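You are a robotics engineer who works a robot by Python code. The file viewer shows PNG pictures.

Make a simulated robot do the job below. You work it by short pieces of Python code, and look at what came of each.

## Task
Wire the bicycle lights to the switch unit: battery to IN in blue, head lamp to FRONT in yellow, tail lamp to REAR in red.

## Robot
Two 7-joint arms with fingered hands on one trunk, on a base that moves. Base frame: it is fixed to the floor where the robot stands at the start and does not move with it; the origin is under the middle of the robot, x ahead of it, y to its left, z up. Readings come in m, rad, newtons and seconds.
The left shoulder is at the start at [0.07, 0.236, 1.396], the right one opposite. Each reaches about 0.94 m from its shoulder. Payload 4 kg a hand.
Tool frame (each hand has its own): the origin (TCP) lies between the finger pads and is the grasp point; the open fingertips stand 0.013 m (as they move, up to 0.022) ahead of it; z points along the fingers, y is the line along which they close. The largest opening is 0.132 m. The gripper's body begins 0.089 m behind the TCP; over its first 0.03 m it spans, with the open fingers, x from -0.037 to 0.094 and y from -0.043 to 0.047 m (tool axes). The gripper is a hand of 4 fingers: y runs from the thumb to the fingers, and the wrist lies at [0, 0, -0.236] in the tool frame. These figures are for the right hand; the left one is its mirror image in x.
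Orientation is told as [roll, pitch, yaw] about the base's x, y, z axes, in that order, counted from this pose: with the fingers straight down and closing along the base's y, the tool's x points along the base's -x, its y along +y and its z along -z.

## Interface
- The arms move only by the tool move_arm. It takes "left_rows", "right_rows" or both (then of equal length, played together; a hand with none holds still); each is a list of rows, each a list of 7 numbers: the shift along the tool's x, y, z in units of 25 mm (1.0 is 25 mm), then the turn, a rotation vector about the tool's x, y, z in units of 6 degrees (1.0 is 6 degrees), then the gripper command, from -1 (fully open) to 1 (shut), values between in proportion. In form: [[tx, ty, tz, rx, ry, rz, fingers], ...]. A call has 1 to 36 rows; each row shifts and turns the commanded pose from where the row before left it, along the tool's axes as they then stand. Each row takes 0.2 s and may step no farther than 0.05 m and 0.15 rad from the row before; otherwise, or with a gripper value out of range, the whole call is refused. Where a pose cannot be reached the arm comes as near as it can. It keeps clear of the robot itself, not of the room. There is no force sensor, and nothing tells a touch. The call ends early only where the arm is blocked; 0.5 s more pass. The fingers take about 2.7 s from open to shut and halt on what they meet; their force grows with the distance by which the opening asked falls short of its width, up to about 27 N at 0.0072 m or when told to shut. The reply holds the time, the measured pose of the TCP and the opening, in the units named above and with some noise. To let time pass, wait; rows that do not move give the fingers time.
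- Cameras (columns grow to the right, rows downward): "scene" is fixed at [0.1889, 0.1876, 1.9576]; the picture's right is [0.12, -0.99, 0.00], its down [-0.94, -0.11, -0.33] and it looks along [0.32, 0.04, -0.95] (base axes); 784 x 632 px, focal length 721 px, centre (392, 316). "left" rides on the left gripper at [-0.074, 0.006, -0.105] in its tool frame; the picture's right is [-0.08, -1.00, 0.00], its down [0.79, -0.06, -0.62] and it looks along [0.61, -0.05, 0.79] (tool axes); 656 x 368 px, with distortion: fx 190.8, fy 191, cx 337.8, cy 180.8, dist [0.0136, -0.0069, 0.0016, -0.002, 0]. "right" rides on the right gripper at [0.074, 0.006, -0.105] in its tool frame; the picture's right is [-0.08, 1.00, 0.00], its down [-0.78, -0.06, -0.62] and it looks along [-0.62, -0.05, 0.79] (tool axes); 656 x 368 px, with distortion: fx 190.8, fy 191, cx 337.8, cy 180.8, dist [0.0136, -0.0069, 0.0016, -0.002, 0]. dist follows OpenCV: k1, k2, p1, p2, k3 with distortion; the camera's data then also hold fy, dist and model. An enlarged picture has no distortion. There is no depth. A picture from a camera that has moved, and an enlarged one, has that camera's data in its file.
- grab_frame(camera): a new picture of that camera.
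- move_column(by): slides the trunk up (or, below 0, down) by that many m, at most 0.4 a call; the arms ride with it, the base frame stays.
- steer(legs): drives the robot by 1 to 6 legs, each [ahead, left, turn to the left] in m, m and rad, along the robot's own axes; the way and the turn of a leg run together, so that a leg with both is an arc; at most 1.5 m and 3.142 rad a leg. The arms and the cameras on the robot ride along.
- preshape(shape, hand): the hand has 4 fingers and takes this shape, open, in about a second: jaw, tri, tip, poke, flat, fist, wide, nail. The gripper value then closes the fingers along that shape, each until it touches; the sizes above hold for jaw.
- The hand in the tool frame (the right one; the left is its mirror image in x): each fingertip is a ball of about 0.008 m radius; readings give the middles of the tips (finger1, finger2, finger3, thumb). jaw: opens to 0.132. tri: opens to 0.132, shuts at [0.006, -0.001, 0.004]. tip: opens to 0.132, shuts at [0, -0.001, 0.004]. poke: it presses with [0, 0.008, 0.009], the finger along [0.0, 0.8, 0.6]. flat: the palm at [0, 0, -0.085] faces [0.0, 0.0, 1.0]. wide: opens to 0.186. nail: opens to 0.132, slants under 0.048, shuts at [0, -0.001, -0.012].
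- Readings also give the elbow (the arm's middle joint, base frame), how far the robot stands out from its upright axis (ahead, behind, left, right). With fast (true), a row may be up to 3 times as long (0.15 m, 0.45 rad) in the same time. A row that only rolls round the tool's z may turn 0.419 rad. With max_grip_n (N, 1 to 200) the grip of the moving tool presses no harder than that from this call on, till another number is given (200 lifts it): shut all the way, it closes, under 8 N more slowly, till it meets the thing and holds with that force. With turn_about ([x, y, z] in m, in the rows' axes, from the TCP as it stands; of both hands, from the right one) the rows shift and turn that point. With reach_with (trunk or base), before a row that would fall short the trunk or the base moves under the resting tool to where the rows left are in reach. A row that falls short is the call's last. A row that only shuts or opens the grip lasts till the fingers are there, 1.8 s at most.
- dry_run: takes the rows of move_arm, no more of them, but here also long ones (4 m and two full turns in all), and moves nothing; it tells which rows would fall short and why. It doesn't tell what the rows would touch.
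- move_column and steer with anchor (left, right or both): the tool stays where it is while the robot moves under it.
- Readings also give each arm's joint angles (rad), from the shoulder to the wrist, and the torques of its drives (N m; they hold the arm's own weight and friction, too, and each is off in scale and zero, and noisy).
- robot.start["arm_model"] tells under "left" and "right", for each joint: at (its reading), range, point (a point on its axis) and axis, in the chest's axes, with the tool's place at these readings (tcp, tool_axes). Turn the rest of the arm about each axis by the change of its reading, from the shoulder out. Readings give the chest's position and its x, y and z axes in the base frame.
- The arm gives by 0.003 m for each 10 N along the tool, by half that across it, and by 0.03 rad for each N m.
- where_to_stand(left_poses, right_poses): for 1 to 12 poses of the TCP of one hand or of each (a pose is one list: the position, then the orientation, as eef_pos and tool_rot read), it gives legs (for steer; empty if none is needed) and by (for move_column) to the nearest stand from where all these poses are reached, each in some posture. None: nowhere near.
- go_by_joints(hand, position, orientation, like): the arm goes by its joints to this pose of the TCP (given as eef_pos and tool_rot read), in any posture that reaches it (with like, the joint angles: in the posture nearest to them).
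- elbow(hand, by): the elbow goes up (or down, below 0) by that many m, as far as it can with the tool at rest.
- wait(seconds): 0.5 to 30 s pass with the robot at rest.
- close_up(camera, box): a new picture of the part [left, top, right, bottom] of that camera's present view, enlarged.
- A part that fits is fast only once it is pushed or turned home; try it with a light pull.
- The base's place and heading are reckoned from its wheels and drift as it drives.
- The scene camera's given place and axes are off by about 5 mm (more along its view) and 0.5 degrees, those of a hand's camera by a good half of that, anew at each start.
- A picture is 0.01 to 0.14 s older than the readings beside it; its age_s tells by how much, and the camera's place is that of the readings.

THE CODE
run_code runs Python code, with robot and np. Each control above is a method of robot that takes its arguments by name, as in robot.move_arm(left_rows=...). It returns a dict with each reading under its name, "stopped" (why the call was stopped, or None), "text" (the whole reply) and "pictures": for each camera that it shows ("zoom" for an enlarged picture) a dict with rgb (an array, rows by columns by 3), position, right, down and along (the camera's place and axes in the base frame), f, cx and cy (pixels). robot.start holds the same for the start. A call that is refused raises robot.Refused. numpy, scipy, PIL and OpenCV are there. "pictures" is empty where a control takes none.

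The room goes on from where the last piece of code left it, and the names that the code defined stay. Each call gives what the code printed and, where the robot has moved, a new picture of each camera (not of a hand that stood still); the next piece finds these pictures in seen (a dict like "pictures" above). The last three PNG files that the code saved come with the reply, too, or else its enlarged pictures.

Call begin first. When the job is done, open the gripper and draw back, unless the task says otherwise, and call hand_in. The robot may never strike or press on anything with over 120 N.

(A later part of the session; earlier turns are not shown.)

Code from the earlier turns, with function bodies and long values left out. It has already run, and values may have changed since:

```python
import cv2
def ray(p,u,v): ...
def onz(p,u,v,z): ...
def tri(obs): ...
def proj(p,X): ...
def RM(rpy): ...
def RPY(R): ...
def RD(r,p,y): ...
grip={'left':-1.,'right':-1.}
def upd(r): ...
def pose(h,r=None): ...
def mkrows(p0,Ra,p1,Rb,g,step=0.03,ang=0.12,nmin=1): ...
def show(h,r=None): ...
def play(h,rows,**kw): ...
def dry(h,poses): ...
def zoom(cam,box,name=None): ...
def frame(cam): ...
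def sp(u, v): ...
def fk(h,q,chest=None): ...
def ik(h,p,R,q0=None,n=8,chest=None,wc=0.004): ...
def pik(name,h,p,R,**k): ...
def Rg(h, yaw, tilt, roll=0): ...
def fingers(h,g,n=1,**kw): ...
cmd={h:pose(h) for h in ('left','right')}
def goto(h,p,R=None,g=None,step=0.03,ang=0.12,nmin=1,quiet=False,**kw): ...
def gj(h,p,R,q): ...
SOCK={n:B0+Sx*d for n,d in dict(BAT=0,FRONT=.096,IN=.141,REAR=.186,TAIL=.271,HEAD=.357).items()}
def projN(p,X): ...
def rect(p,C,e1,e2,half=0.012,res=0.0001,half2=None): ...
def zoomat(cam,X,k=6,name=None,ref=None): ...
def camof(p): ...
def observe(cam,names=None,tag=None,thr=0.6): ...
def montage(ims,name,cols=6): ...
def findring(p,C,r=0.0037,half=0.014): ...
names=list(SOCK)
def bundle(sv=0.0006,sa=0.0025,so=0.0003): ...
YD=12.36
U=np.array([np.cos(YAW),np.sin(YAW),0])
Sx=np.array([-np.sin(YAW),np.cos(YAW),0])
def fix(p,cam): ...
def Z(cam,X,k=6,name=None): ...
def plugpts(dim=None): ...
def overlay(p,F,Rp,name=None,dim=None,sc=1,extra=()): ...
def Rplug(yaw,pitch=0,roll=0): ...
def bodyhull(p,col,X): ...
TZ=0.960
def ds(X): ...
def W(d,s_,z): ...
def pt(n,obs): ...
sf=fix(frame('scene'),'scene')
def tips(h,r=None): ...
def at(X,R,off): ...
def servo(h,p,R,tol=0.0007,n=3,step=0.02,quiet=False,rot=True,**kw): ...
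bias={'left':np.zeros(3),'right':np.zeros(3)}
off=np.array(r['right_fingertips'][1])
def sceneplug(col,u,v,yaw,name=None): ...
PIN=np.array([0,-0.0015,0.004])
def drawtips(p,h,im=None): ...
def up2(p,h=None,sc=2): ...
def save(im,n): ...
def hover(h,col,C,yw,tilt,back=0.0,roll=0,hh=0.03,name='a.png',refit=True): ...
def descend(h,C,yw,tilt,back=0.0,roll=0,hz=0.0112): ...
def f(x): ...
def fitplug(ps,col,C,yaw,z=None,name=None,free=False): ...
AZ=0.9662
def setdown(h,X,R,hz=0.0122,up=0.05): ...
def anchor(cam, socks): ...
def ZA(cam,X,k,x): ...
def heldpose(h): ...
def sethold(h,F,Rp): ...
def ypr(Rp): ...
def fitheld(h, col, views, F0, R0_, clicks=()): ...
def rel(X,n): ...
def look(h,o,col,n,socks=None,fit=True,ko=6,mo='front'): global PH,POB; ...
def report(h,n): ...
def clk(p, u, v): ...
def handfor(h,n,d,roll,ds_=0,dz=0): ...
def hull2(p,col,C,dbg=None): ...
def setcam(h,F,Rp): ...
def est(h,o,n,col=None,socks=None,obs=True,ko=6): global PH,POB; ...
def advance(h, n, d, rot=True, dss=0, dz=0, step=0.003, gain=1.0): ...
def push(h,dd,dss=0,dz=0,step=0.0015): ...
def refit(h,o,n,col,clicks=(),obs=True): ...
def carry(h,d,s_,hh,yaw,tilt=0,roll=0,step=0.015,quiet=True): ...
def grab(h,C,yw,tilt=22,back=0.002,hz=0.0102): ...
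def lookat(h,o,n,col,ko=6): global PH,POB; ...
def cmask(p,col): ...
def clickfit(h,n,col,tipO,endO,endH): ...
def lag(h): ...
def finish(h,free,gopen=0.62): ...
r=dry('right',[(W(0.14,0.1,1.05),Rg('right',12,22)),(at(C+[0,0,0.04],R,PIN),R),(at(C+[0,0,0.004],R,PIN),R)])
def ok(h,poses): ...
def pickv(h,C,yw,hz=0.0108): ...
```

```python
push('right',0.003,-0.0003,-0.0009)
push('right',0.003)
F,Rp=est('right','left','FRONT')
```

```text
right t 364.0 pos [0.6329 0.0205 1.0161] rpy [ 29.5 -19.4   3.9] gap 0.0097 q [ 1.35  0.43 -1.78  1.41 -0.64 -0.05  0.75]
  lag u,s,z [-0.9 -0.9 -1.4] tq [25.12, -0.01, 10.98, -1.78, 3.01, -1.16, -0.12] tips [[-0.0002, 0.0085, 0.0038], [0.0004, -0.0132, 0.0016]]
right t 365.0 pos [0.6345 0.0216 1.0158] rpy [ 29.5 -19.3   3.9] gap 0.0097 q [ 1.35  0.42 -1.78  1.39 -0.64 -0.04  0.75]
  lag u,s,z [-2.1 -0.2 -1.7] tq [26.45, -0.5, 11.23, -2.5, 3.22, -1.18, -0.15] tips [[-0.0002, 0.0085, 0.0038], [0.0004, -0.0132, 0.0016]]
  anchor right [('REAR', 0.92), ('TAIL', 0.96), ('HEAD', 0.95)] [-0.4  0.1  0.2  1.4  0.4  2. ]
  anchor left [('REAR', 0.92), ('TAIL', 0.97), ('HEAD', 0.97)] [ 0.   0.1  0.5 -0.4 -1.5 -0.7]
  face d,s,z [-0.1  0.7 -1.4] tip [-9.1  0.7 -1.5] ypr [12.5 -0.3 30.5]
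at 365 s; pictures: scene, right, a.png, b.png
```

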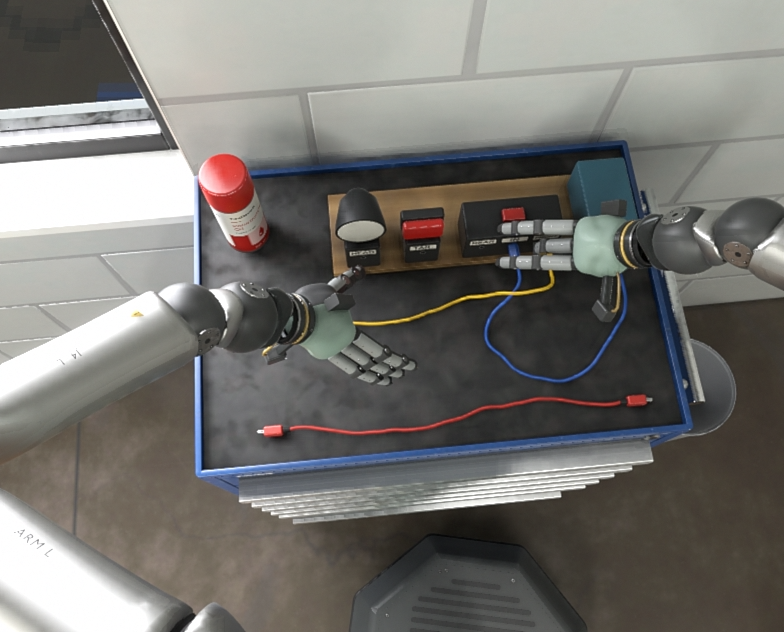

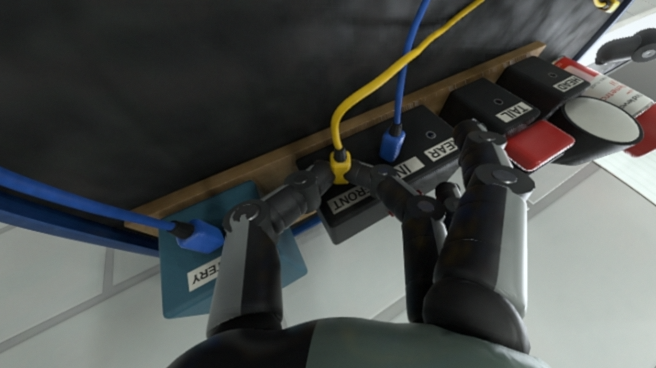

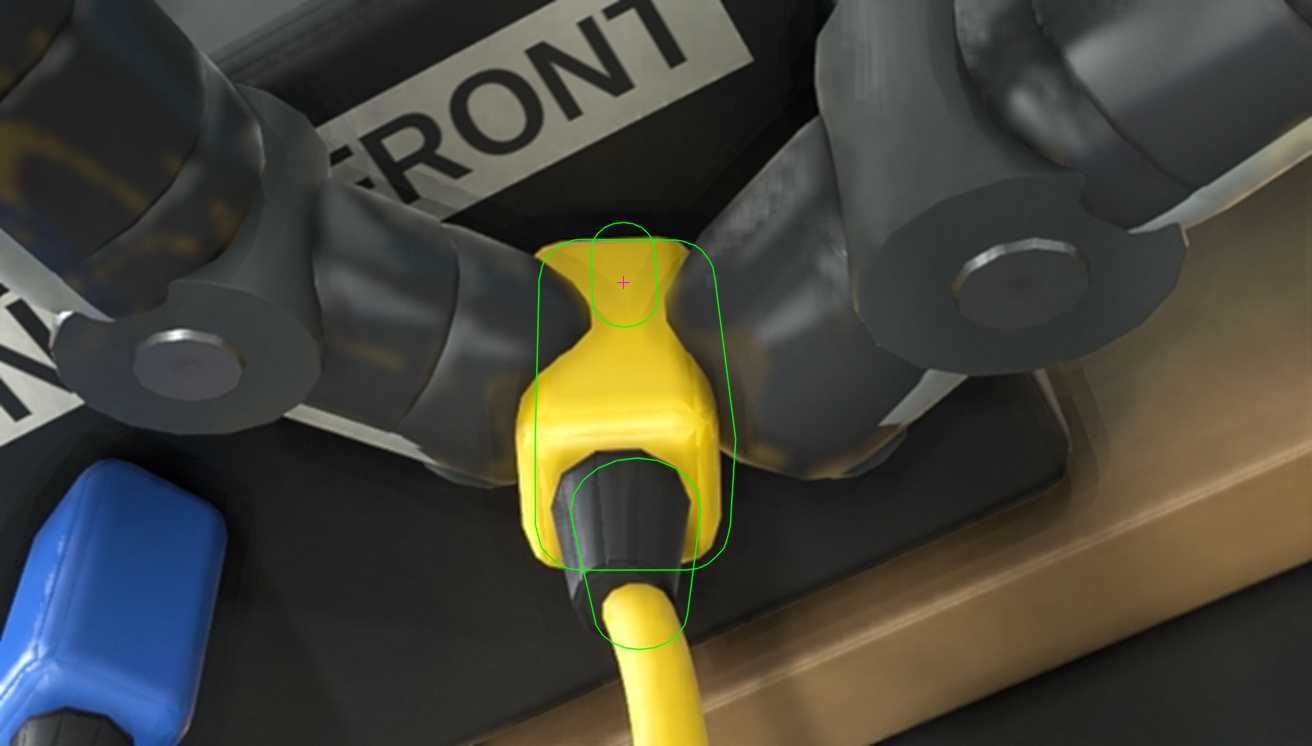

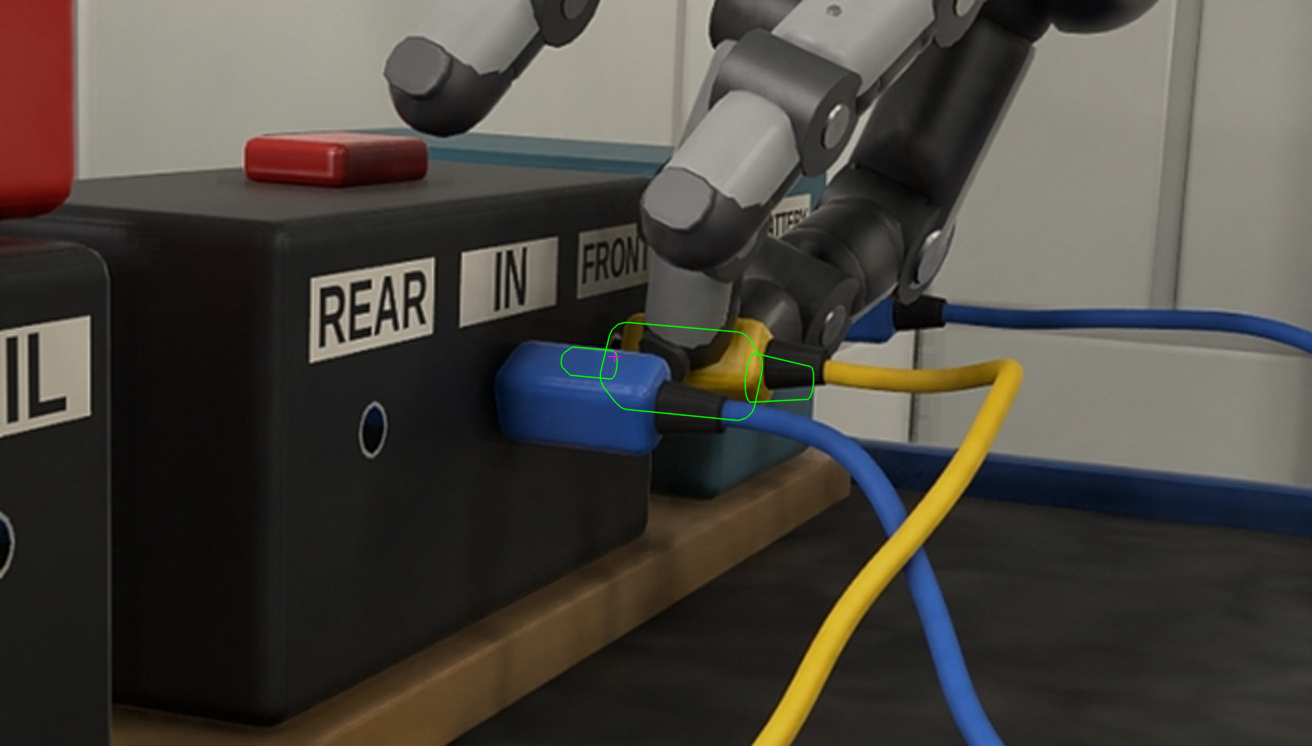

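```python
push('right',0.0025,-0.0004,0.0002)
F,Rp=est('right','left','FRONT')
```

```text
right t 365.5 pos [0.6373 0.0211 1.0159] rpy [ 29.3 -19.4   3.9] gap 0.0097 q [ 1.35  0.42 -1.78  1.38 -0.64 -0.04  0.75]
  lag u,s,z [-2.  -0.9 -1.8] tq [27.02, 0.19, 11.13, -3.04, 3.44, -1.57, -0.11] tips [[-0.0002, 0.0085, 0.0038], [0.0004, -0.0132, 0.0016]]
  anchor right [('REAR', 0.92), ('TAIL', 0.96), ('HEAD', 0.95)] [-0.5  0.7  0.3  1.3  0.1  0.6]
  anchor left [('REAR', 0.91), ('TAIL', 0.96), ('HEAD', 0.97)] [ 0.1  0.3  0.4 -0.  -1.2  0.1]
  face d,s,z [-2.5  0.3 -1.5] tip [-11.5   0.3  -1.5] ypr [12.4 -0.3 30.4]
at 366 s; pictures: scene, a.png, b.png
```

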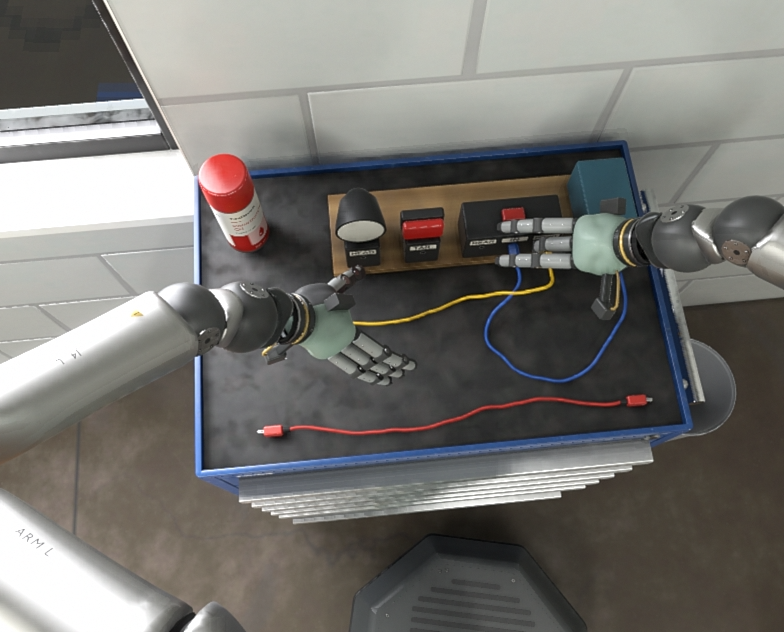

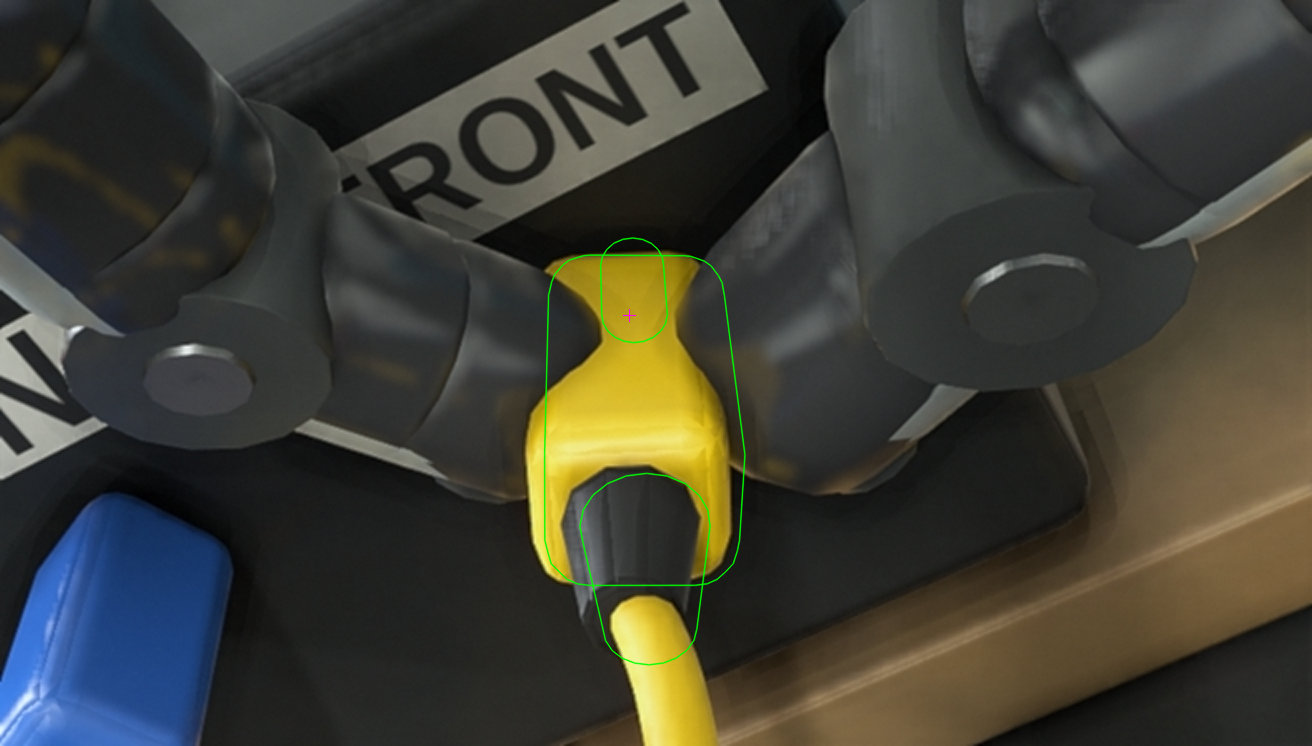

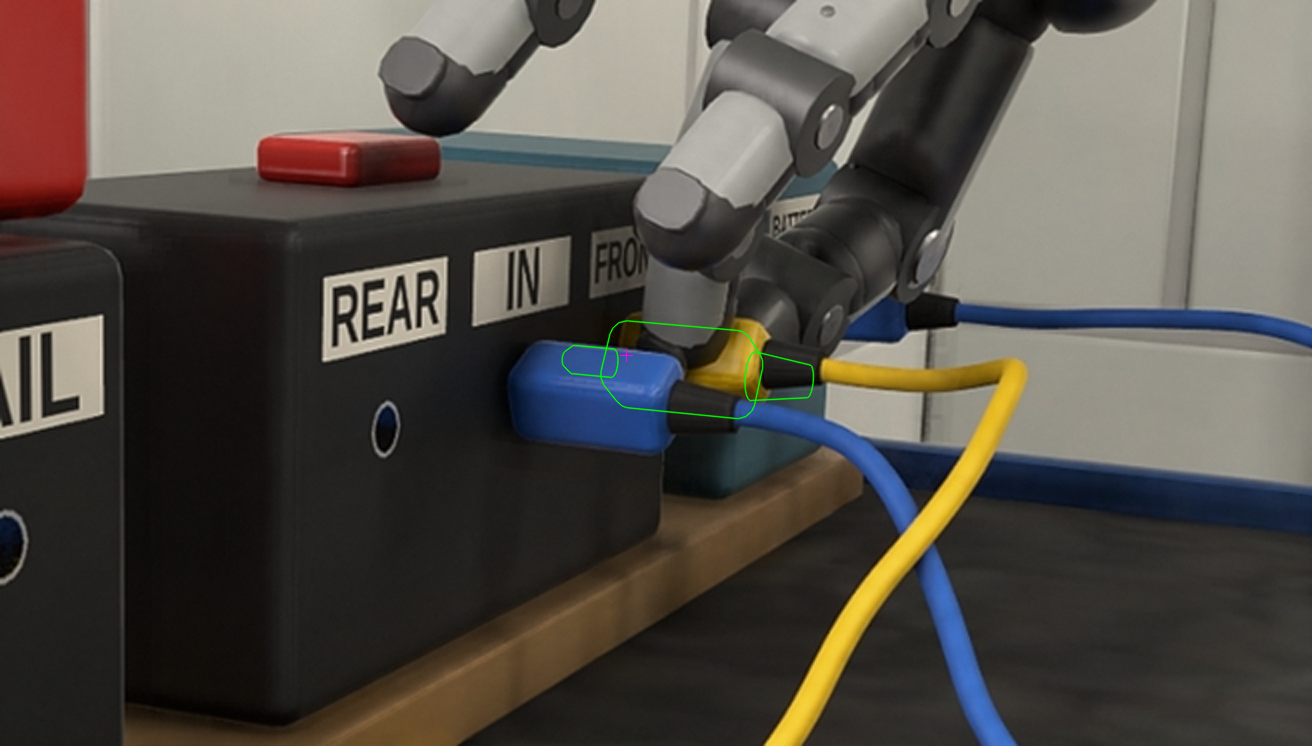

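```python
finish('right',0.0025)
goto('right',W(0.12,-0.10,1.09),Rg('right',40,25))
def seat(cam,n,name,roll=0,k=6):
    p=ZA(cam,SOCK[n]-0.012*U,k,anchor(cam,names)) if cam!='scene' else Z('scene',SOCK[n]-0.012*U,k)
    im=overlay(p,SOCK[n],Rplug(YD,0,roll),sc=2 if cam!='scene' else 1);save(np.ascontiguousarray(im[::-1,::-1]) if cam!='scene' else im,name)
seat('left','FRONT','a.png',30);seat('scene','FRONT','b.png',30);save(Z('scene',SOCK['FRONT']-0.012*U+0.02*Sx,6)['rgb'],'c.png')
```

```text
right t 366.0 pos [0.6375 0.0212 1.0157] rpy [ 29.3 -19.4   3.9] gap 0.0101 q [ 1.35  0.42 -1.78  1.38 -0.64 -0.04  0.74]
  lag u,s,z [-3.2 -0.8 -2. ] tq [27.52, 0.77, 11.86, -3.78, 3.85, -1.88, -0.09] tips [[-0.0002, 0.0085, 0.0038], [-0.0002, -0.0112, 0.0023]]
right t 367.7 pos [0.6346 0.0213 1.0158] rpy [ 29.3 -19.7   3.6] gap 0.0094 q [ 1.34  0.43 -1.77  1.41 -0.64 -0.06  0.75]
  lag u,s,z [ 1.7 -0.1 -1.9] tq [23.94, -0.3, 9.7, 1.07, 1.25, -0.03, -0.09] tips [[-0.0002, 0.0085, 0.0038], [0.0007, -0.013, 0.0029]]
  moved on pull (mm) -2.8
right t 368.8 pos [0.6349 0.0214 1.0161] rpy [ 29.3 -19.5   3.7] gap 0.0094 q [ 1.34  0.43 -1.77  1.4  -0.64 -0.05  0.75]
  lag u,s,z [-1.  -0.1 -1.6] tq [24.26, -0.42, 10.36, -1.1, 2.23, -0.48, -0.16] tips [[-0.0002, 0.0085, 0.0038], [-0.0002, -0.014, 0.0032]]
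right t 370.7 pos [0.6384 0.0207 1.0169] rpy [ 29.4 -19.5   3.7] gap 0.0258 q [ 1.34  0.43 -1.77  1.4  -0.64 -0.05  0.75]
  tips [[0.0235, 0.0995, -0.0087], [-0.0005, 0.0206, 0.0055], [-0.0233, 0.0994, -0.0095], [-0.0007, -0.0221, 0.0023]]
right t 373.2 pos [0.5903 0.0013 1.064 ] rpy [ 29.5 -19.7   3.4] gap 0.0257 q [ 1.39  0.58 -1.73  1.68 -0.71 -0.15  0.84]
    err mm [ 2.6 -0.7 -0.1] deg [-0.13 -0.18 -0.44]
right t 375.1 pos [ 0.574  -0.1899  1.0879] rpy [ -0.2 -24.9  39.9] gap 0.0257 q [ 1.61  0.91 -1.89  1.9  -0.87 -0.18  0.22]
    err mm [ 0.5 -0.8 -2.1] deg [-0.21 -0.07 -0.16]
  anchor left [('REAR', 0.93), ('TAIL', 0.97), ('HEAD', 0.97)] [-1.1  0.8 -1.4 -0.1  4.8 -3.6]
at 375 s; pictures: scene, right, a.png, b.png, c.png
```

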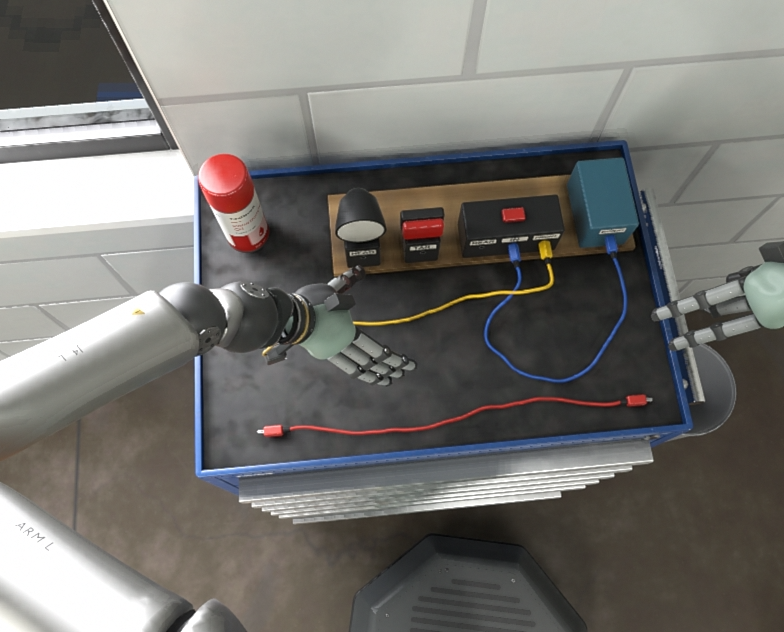

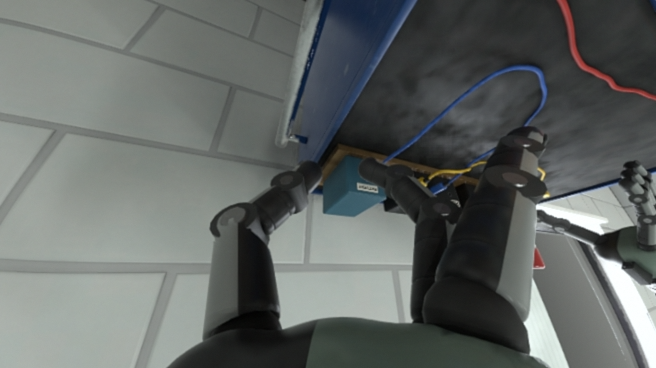

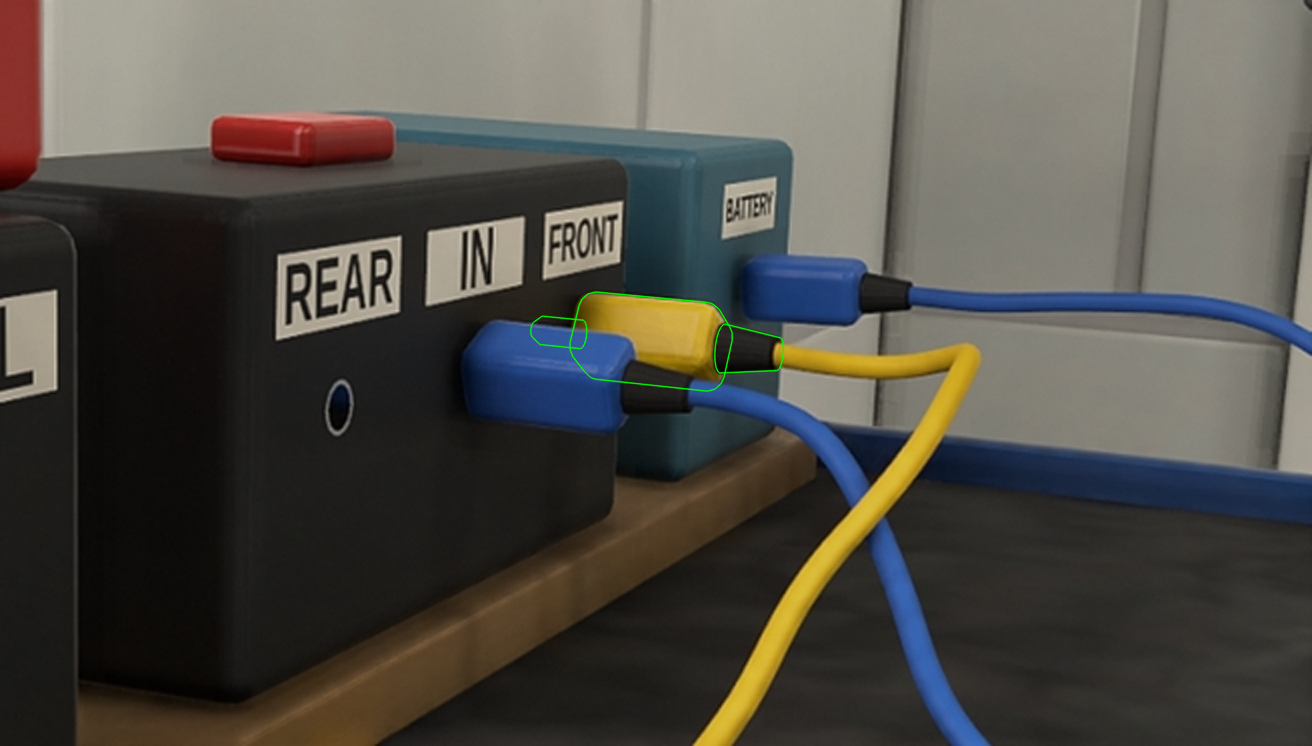

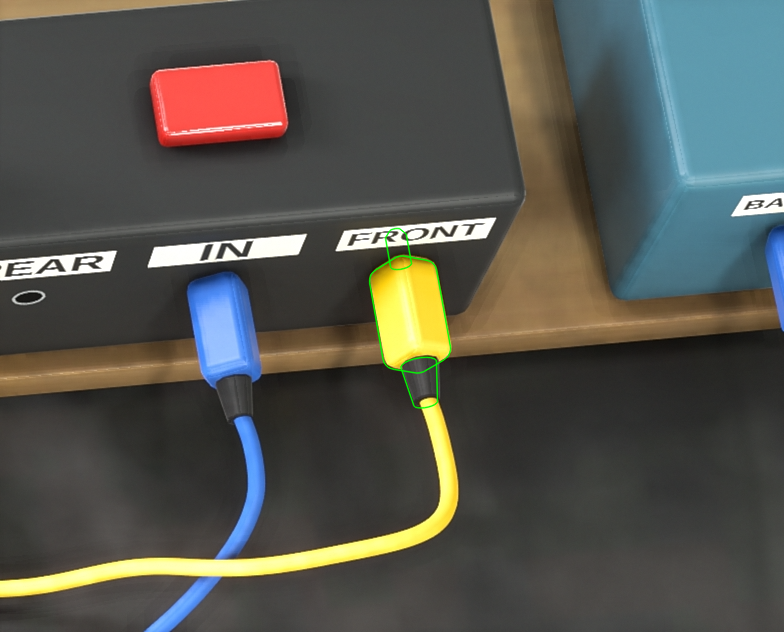

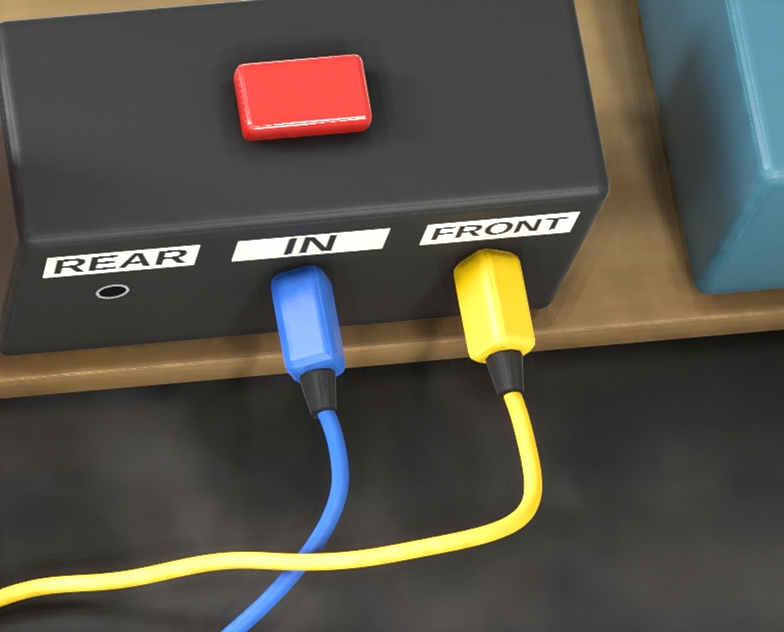

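```python
goto('left',W(0.17,0.30,1.10),Rg('left',20,20))
pl=Z('left',W(0.03,0.49,AZ),3,'a.png')
goto('left',W(0.22,0.66,1.14),Rg('left',-10,10))
```

```text
left t 378.9 pos [0.4434 0.1886 1.0994] rpy [  -0.1   20.1 -159.9] gap 0.132 q [ 1.83  0.58 -2.11  2.31 -1.3  -0.42  2.04]
    err mm [ 4.4 -2.3 -0.6] deg [ 0.07 -0.03  0.16]
left t 382.6 pos [0.3158 0.5297 1.1381] rpy [ -0.2  10.3 170.1] gap 0.132 q [ 1.54  1.92 -1.58  2.16 -1.35 -0.03  0.05]
    err mm [ 2.7 -2.2 -1.9] deg [ 0.12 -0.28  0.08]
at 383 s; pictures: scene, left, a.png
```

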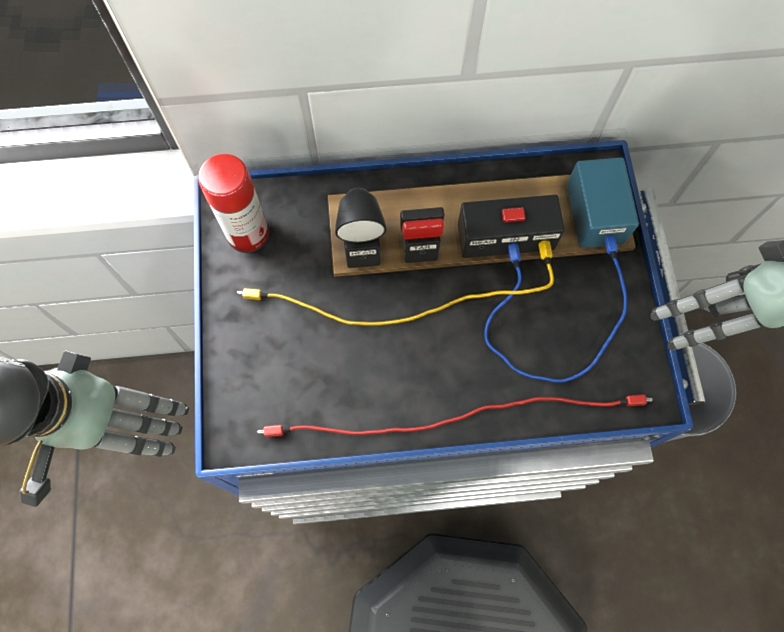

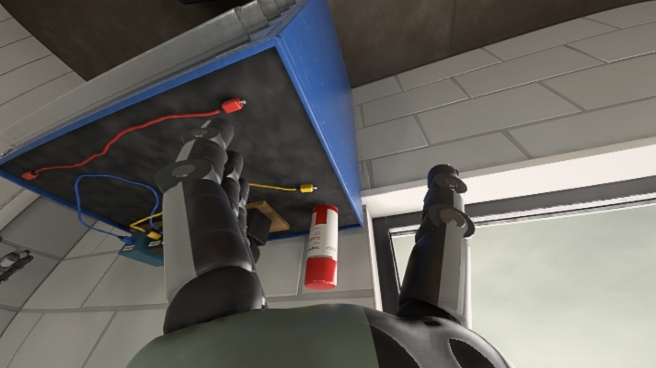

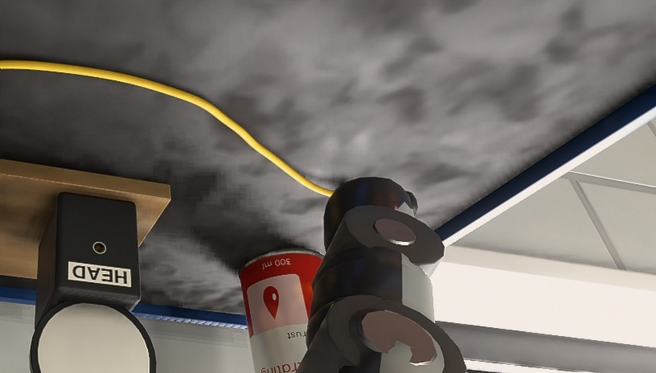

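```python
C,yw=sceneplug('yellow',251,294,100,'b.png')
r=upd(robot.preshape(shape='poke',hand='left'));print(r['left_fingertips']);grip['left']=-1
off=np.array(r['left_fingertips'][3]);Rp=Rg('left',YD,30)
d0,s0,_=ds(C)
X=W(d0-0.021,s0-0.004,TZ+0.03)
r=dry('left',[(at(W(0.08,0.52,1.08),Rp,off),Rp),(at(X,Rp,off),Rp),(at(W(0.12,0.5,0.97),Rp,off),Rp)])
if 'every row' in r['text']:
    goto('left',at(W(0.08,0.52,1.06),Rp,off),Rp)
    goto('left',at(X+[0,0,0.01]-0.015*U,Rp,off)+bias['left'],Rp,step=0.015)
    servo('left',at(X,Rp,off),Rp,step=0.006,n=2)
    print([ds(t_) for t_ in tips('left')])
    save(up2(Z('left',C,2.5),'left',1),'a.png')
```

```text
Traceback (most recent call last):
  File "code78", line 2, in <module>
    C,yw=sceneplug('yellow',251,294,100,'b.png')
         ~~~~~~~~~^^^^^^^^^^^^^^^^^^^^^^^^^^^^^^
  File "code29", line 24, in sceneplug
    C=onz(sf,u,v,AZ);return fitplug([Z('scene',C)],col,C,yaw,name=name)
                            ~~~~~~~^^^^^^^^^^^^^^^^^^^^^^^^^^^^^^^^^^^^
  File "code37", line 23, in fitplug
    z=z or AZ;C=np.array([C[0],C[1],z]);hs=[hull2(p,col,C) for p in ps]
                                            ~~~~~^^^^^^^^^
  File "code44", line 8, in hull2
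    j=1+np.argmin(np.hypot(cen[1:,0]-u,cen[1:,1]-v))
        ~~~~~~~~~^^^^^^^^^^^^^^^^^^^^^^^^^^^^^^^^^^^
ValueError: attempt to get argmin of an empty sequence
at 383 s; pictures: 931_zoom.png
```

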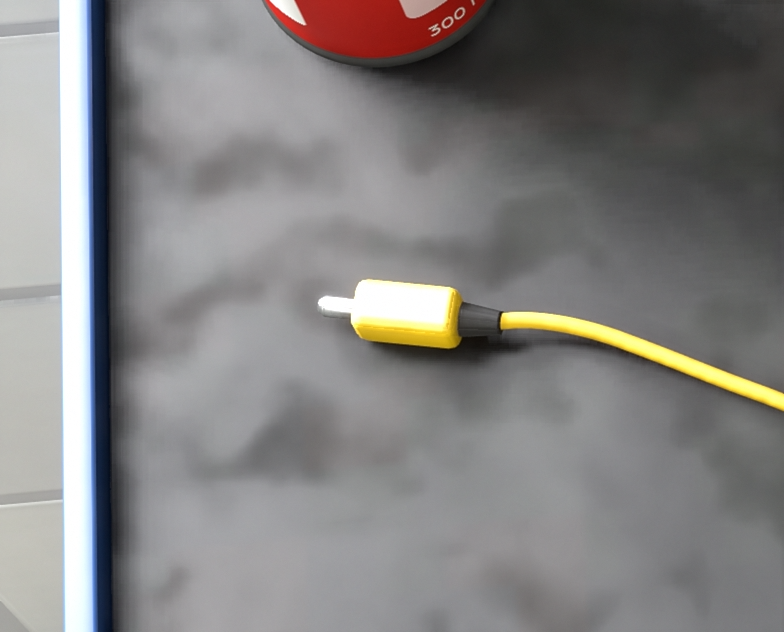

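```python
from scipy.ndimage import binary_fill_holes
def hull2(p,col,C,dbg=None):
    a=p['rgb'].astype(np.float32);sat=cmask(p,col)/(a.max(2)+20)
    m=(sat>0.2).astype(np.uint8)
    sc=p['f']/np.linalg.norm(C-p['position']);k=int(sc*0.0065)|1
    m=(m|(binary_fill_holes(cv2.morphologyEx(m,cv2.MORPH_CLOSE,np.ones((5,5))))&(a.mean(2)>170))).astype(np.uint8)
    core=cv2.morphologyEx(m,cv2.MORPH_OPEN,cv2.getStructuringElement(cv2.MORPH_ELLIPSE,(k,k)))
    n,lab,stt,cen=cv2.connectedComponentsWithStats(core);u,v=projN(p,C)
    j=1+np.argmin(np.hypot(cen[1:,0]-u,cen[1:,1]-v))
    dt=cv2.distanceTransform((lab!=j).astype(np.uint8),cv2.DIST_L2,3)
    mm=(dt<sc*0.011).astype(np.uint8)&cv2.morphologyEx(m,cv2.MORPH_OPEN,np.ones((3,3)))
    n,l2=cv2.connectedComponents(mm);jj=np.bincount(l2[lab==j]).argmax()
    ys,xs=np.nonzero(l2==jj)
    return cv2.convexHull(np.stack([xs,ys],1).astype(np.int32))[:,0].astype(float)+0.5
C,yw=sceneplug('yellow',251,294,95,'b.png')
pz=Z('scene',C);print('can front',ds(onz(pz,375,66,TZ)))
r=upd(robot.preshape(shape='poke',hand='left'));print(r['left_fingertips']);grip['left']=-1
off=np.array(r['left_fingertips'][3]);Rp=Rg('left',YD,30)
d0,s0,_=ds(C)
X=W(d0-0.021,s0-0.004,TZ+0.03)
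r=dry('left',[(at(W(0.08,0.52,1.08),Rp,off),Rp),(at(X,Rp,off),Rp),(at(W(0.12,0.5,0.97),Rp,off),Rp)])
if 'every row' in r['text'] and abs(d0-0.021)<0.006:
    goto('left',at(W(0.08,0.52,1.06),Rp,off),Rp)
    goto('left',at(X+[0,0,0.01]-0.015*U,Rp,off)+bias['left'],Rp,step=0.015)
    servo('left',at(X,Rp,off),Rp,step=0.006,n=2)
    print([ds(t_) for t_ in tips('left')])
    save(up2(Z('left',C,2.5),'left',1),'a.png')
```

```text
Traceback (most recent call last):
  File "code79", line 16, in <module>
    C,yw=sceneplug('yellow',251,294,95,'b.png')
         ~~~~~~~~~^^^^^^^^^^^^^^^^^^^^^^^^^^^^^
  File "code29", line 24, in sceneplug
    C=onz(sf,u,v,AZ);return fitplug([Z('scene',C)],col,C,yaw,name=name)
                            ~~~~~~~^^^^^^^^^^^^^^^^^^^^^^^^^^^^^^^^^^^^
  File "code37", line 23, in fitplug
    z=z or AZ;C=np.array([C[0],C[1],z]);hs=[hull2(p,col,C) for p in ps]
                                            ~~~~~^^^^^^^^^
  File "code79", line 10, in hull2
    j=1+np.argmin(np.hypot(cen[1:,0]-u,cen[1:,1]-v))
        ~~~~~~~~~^^^^^^^^^^^^^^^^^^^^^^^^^^^^^^^^^^^
ValueError: attempt to get argmin of an empty sequence
at 383 s; pictures: 933_zoom.png
```

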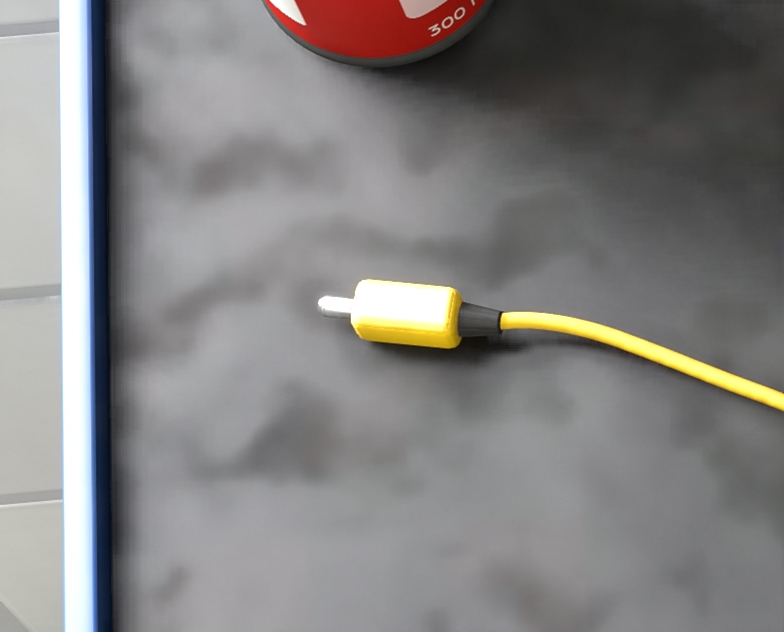

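```python
def clickplug(p,tip,end):
    T=onz(p,*tip,AZ);E=onz(p,*end,AZ);a=(T-E)/np.linalg.norm(T-E)
    C=(T+E)/2+a*0.0005;yw=np.degrees(np.arctan2(a[1],a[0]));print('plug',C,ds(C),yw,'len',np.linalg.norm(T-E));return C,yw
pz=Z('scene',onz(sf,251,294,AZ));C,yw=clickplug(pz,(319,306),(500,322))
print('can front',ds(onz(pz,375,66,TZ)))
r=upd(robot.preshape(shape='poke',hand='left'));print(r['left_fingertips']);grip['left']=-1
off=np.array(r['left_fingertips'][3]);Rp=Rg('left',YD,30)
d0,s0,_=ds(C)
X=W(d0-0.021,s0-0.004,TZ+0.03)
r=dry('left',[(at(W(0.08,0.52,1.08),Rp,off),Rp),(at(X,Rp,off),Rp),(at(W(0.12,0.5,0.97),Rp,off),Rp)])
if 'every row' in r['text'] and abs(d0-0.021)<0.006:
    goto('left',at(W(0.08,0.52,1.06),Rp,off),Rp)
    goto('left',at(X+[0,0,0.01]-0.015*U,Rp,off)+bias['left'],Rp,step=0.015)
    servo('left',at(X,Rp,off),Rp,step=0.006,n=2)
    print([ds(t_) for t_ in tips('left')])
    save(up2(Z('left',C,2.5),'left',1),'a.png')
```

```text
plug [0.5352 0.4385 0.9662] [0.023  0.5213 0.0062] 91.56071258516177 len 0.044726586693637056
can front [-0.0467  0.5284  0.    ]
[[-0.0234, 0.0084, -0.0299], [-0.0001, 0.0088, -0.0312], [0.023, 0.0091, -0.0289], [0.0005, 0.0033, 0.0044]]
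7 every row is in reach
left fingertips at the last pose, as now bent (base frame): [[0.409, 0.384, 0.99], [0.428, 0.387, 1.002], [0.449, 0.392, 1.012], [0.444, 0.397, 0.972]]
left t 386.7 pos [0.4809 0.4256 1.063 ] rpy [  -0.2   30.1 -167.6] gap 0.0 q [ 1.28  1.49 -1.7   2.15 -0.8  -0.61  0.66]
    err mm [ 4.4 -2.1 -0.6] deg [ 0.16 -0.05  0.14]
left t 388.4 pos [0.5386 0.438  1.0055] rpy [  -0.2   30.1 -167.6] gap 0.0 q [ 1.2   1.31 -1.72  1.87 -0.64 -0.56  0.55]
    err mm [ 2.8 -2.   0.7] deg [ 0.16 -0.05  0.14]
left t 391.3 pos [0.5539 0.4423 0.993 ] rpy [  -0.2   30.2 -167.6] gap 0.0 q [ 1.18  1.27 -1.72  1.8  -0.61 -0.54  0.52]
    err mm [ 0.6  0.5 -0.6] deg [ 0.19 -0.16  0.14] cmd off [-1.2  1.5 -1.5]
[array([0.0408, 0.5106, 0.0494]), array([0.0207, 0.5099, 0.0616]), array([0.0012, 0.5101, 0.0723]), array([0.0015, 0.5209, 0.0286])]
at 391 s; pictures: scene, left, a.png
```

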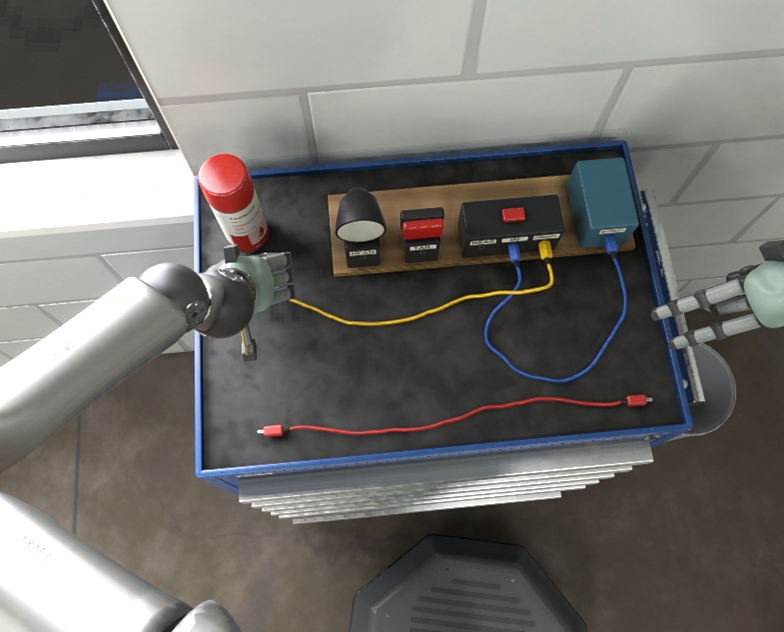

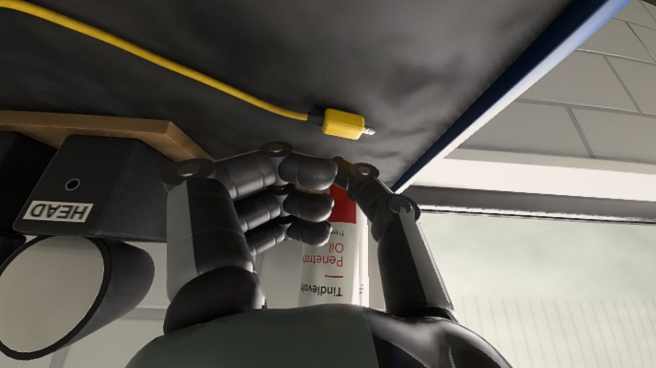

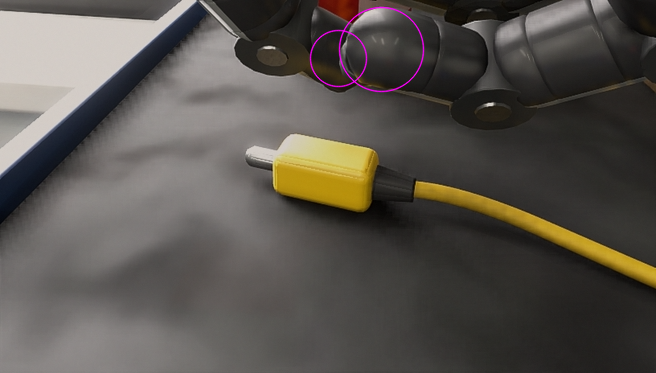

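```python
P0=cmd['left'][0]+[0,0,-0.0168]-0.009*Sx
goto('left',P0,step=0.005);print(ds(tips('left')[3]))
goto('left',P0-0.05*U-0.003*Sx,step=0.005);print(ds(tips('left')[3]))
save(up2(Z('left',tips('left')[3],2.5),None,1),'a.png')
goto('left',P0-0.10*U-0.008*Sx,step=0.005);print(ds(tips('left')[3]))
save(up2(Z('left',tips('left')[3],2.5),None,1),'b.png')
goto('left',P0-0.097*U-0.008*Sx+[0,0,0.06],step=0.015)
goto('left',W(0.22,0.66,1.14),Rg('left',-10,10))
```

```text
left t 392.6 pos [0.5566 0.4327 0.9746] rpy [  -0.2   30.1 -167.6] gap 0.0 q [ 1.22  1.23 -1.81  1.77 -0.57 -0.55  0.54]
    err mm [ 2.6 -1.7 -0.7] deg [ 0.16 -0.05  0.14]
[0.001  0.5109 0.0102]
left t 395.1 pos [0.5077 0.4191 0.9756] rpy [  -0.2   30.2 -167.6] gap 0.0 q [ 1.17  1.31 -1.82  1.94 -0.53 -0.64  0.55]
    err mm [ 1.9 -1.7  0.3] deg [ 0.19 -0.16  0.14]
[0.0516 0.5081 0.0112]
left t 397.8 pos [0.4602 0.4021 0.9775] rpy [  -0.2   30.1 -167.6] gap 0.0 q [ 1.12  1.38 -1.83  2.08 -0.47 -0.73  0.53]
    err mm [ 2.2 -3.1  2.2] deg [ 0.16 -0.05  0.14]
[0.1017 0.5017 0.0131]
left t 399.3 pos [0.4625 0.4034 1.0363] rpy [  -0.2   30.2 -167.6] gap 0.0 q [ 1.21  1.46 -1.73  2.19 -0.73 -0.7   0.67]
    err mm [ 1.5 -2.4  1. ] deg [ 0.19 -0.16  0.14]
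left t 401.3 pos [0.3146 0.528  1.1436] rpy [  0.1  10.3 170.2] gap 0.0 q [ 1.33  1.94 -1.42  2.17 -1.27  0.01  0.07]
    err mm [ 1.5 -3.9  3.6] deg [-0.1  -0.24  0.22]
at 401 s; pictures: scene, left, a.png, b.png
```

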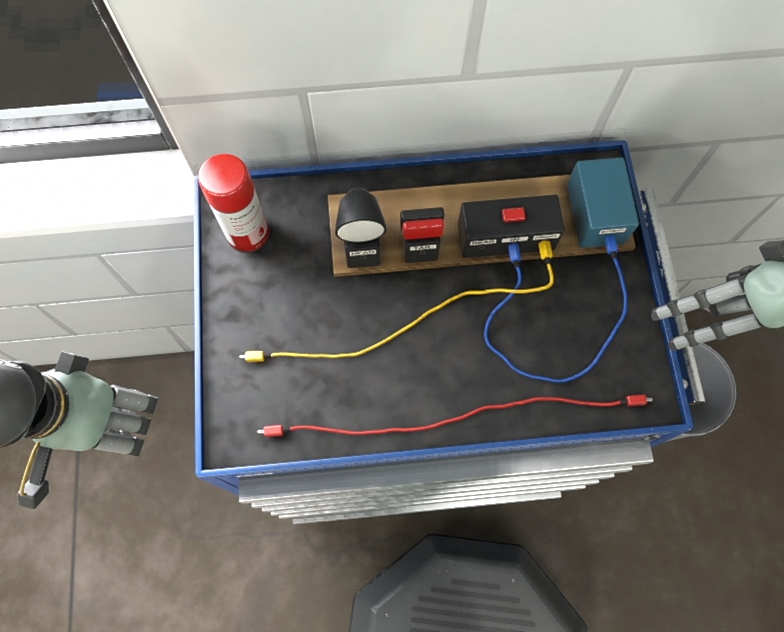

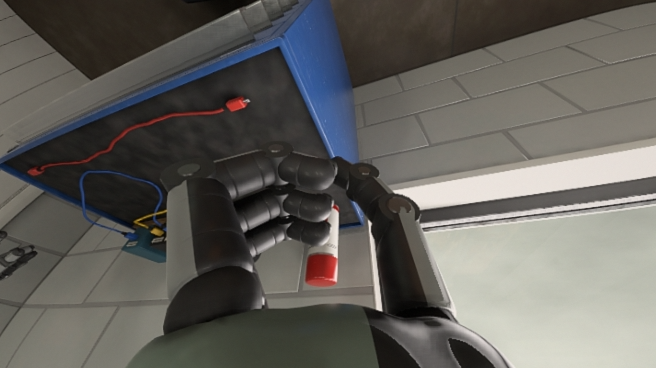

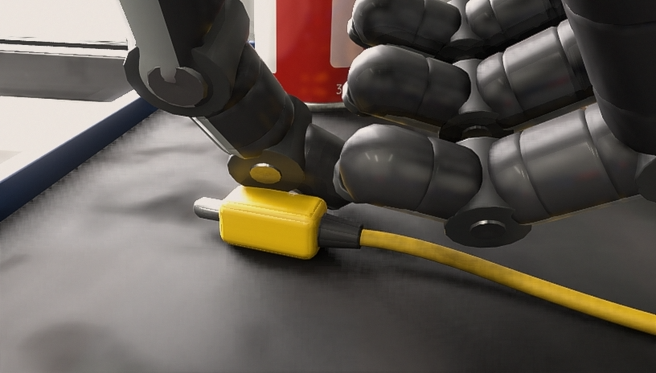

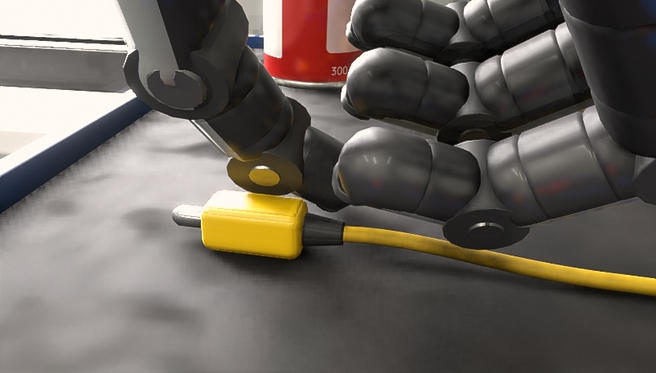

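```python
upd(robot.preshape(shape='tip',hand='left'));grip['left']=0.55
pz=Z('scene',onz(sf,253,356,AZ),name='b.png')
C=onz(sf,253,356,AZ);yw=98
R=Rg('left',yw,0)
print(ok('left',[(W(0.15,0.53,1.08),Rg('left',40,0)),(at(C+[0,0,0.07],R,PIN),R),(at(C,R,PIN),R)]))
goto('left',W(0.15,0.53,1.08),Rg('left',40,0))
goto('left',at(C+[0,0,0.07],R,PIN),R)
C2,yw2=hover('left','yellow',C,yw,0)
```

```text
OK
left t 404.3 pos [0.4134 0.4155 1.0807] rpy [  -0.1    0.1 -140.1] gap 0.0356 q [ 1.25  1.35 -1.4   2.   -1.47 -0.13  1.34]
    err mm [ 4.1 -4.4  0.7] deg [ 0.12 -0.05 -0.09]
left t 406.6 pos [0.4482 0.4172 1.0422] rpy [  0.3   0.  -81.8] gap 0.0308 q [ 1.27  1.25 -1.5   1.83 -1.37 -0.15  2.28]
    err mm [ 3.8 -2.9  2. ] deg [ 0.05 -0.34  0.18]
left t 408.9 pos [0.4454 0.4181 0.9944] rpy [  0.3  -0.1 -81.9] gap 0.0308 q [ 1.23  1.22 -1.6   1.78 -1.24 -0.19  2.23]
    err mm [ 1.  -2.   0.4] deg [-0.02 -0.29  0.12] cmd off [-2.7  1.5 -1.4]
Traceback (most recent call last):
  File "code82", line 9, in <module>
    C2,yw2=hover('left','yellow',C,yw,0)
           ~~~~~^^^^^^^^^^^^^^^^^^^^^^^^
  File "code36", line 8, in hover
    if refit: C,yw=fitplug([p],col,C,yw)
                   ~~~~~~~^^^^^^^^^^^^^^
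  File "code37", line 23, in fitplug
    z=z or AZ;C=np.array([C[0],C[1],z]);hs=[hull2(p,col,C) for p in ps]
                                            ~~~~~^^^^^^^^^
  File "code79", line 10, in hull2
    j=1+np.argmin(np.hypot(cen[1:,0]-u,cen[1:,1]-v))
        ~~~~~~~~~^^^^^^^^^^^^^^^^^^^^^^^^^^^^^^^^^^^
ValueError: attempt to get argmin of an empty sequence
at 409 s; pictures: scene, left, b.png
```

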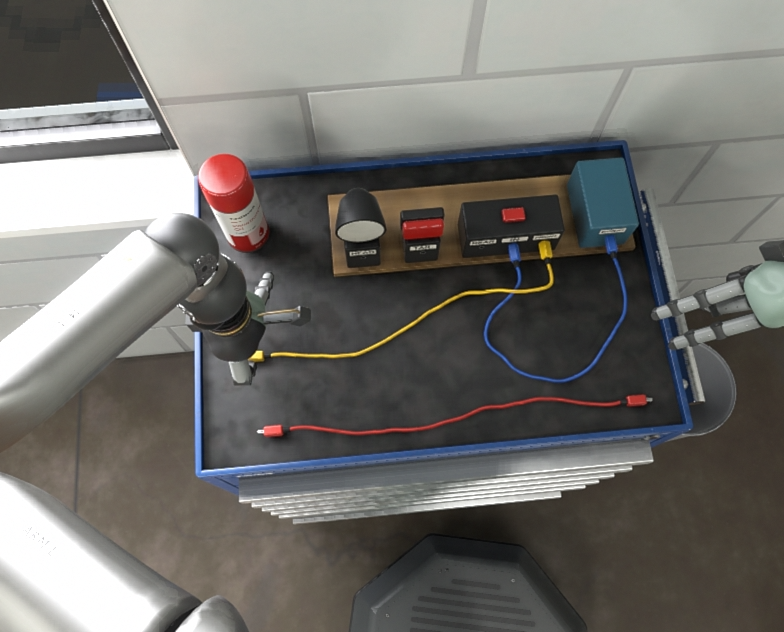

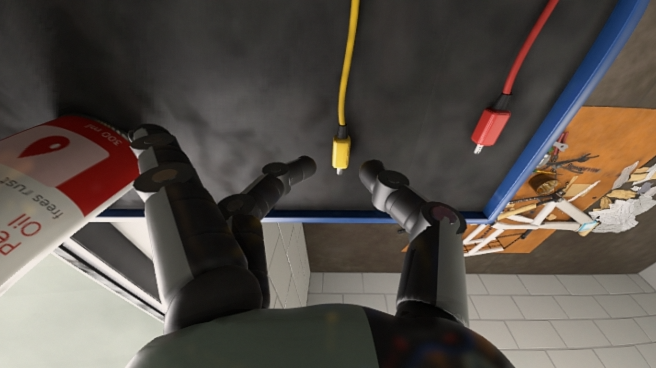

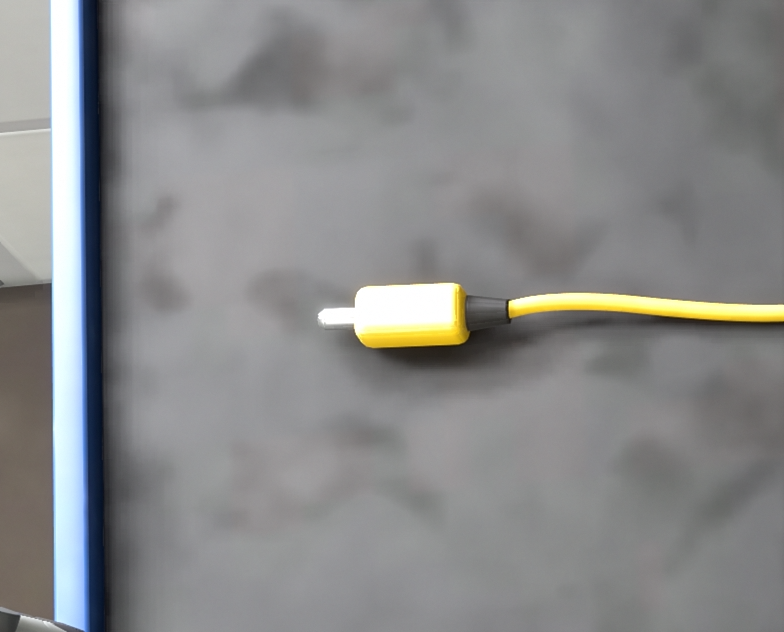

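```python
C,yw=clickplug(pz,(318,319),(510,311))
p=Z('left',C,3);save(np.ascontiguousarray(drawtips(p,'left',overlay(p,C+Rplug(yw)[:,0]*0.013,Rplug(yw)))[::-1,::-1]),'a.png')
pickv('left',C,yw,hz=0.0106)
```

```text
plug [0.4427 0.4173 0.9662] [0.118  0.5203 0.0062] 99.415929587706 len 0.045508242908670296
left t 411.7 pos [0.4429 0.4164 0.9735] rpy [  0.1   0.  -80.8] gap 0.0308 q [ 1.19  1.2  -1.61  1.74 -1.2  -0.2   2.24]
  pinch at [0.1194 0.5195 0.0095] want [0.118  0.5203 0.0106] tips h [np.float64(0.0245), np.float64(0.0082), np.float64(0.0254), np.float64(0.01)]
left t 412.8 pos [0.4427 0.4163 0.9737] rpy [  0.    0.  -80.8] gap 0.0132 q [ 1.19  1.2  -1.61  1.74 -1.2  -0.2   2.24]
  tips [[-0.0229, 0.1014, -0.0108], [-0.0008, 0.0126, 0.0048], [0.0231, 0.1019, -0.0117], [0.0, -0.0166, 0.0031]]
at 414 s; pictures: scene, left, a.png, b.png
```

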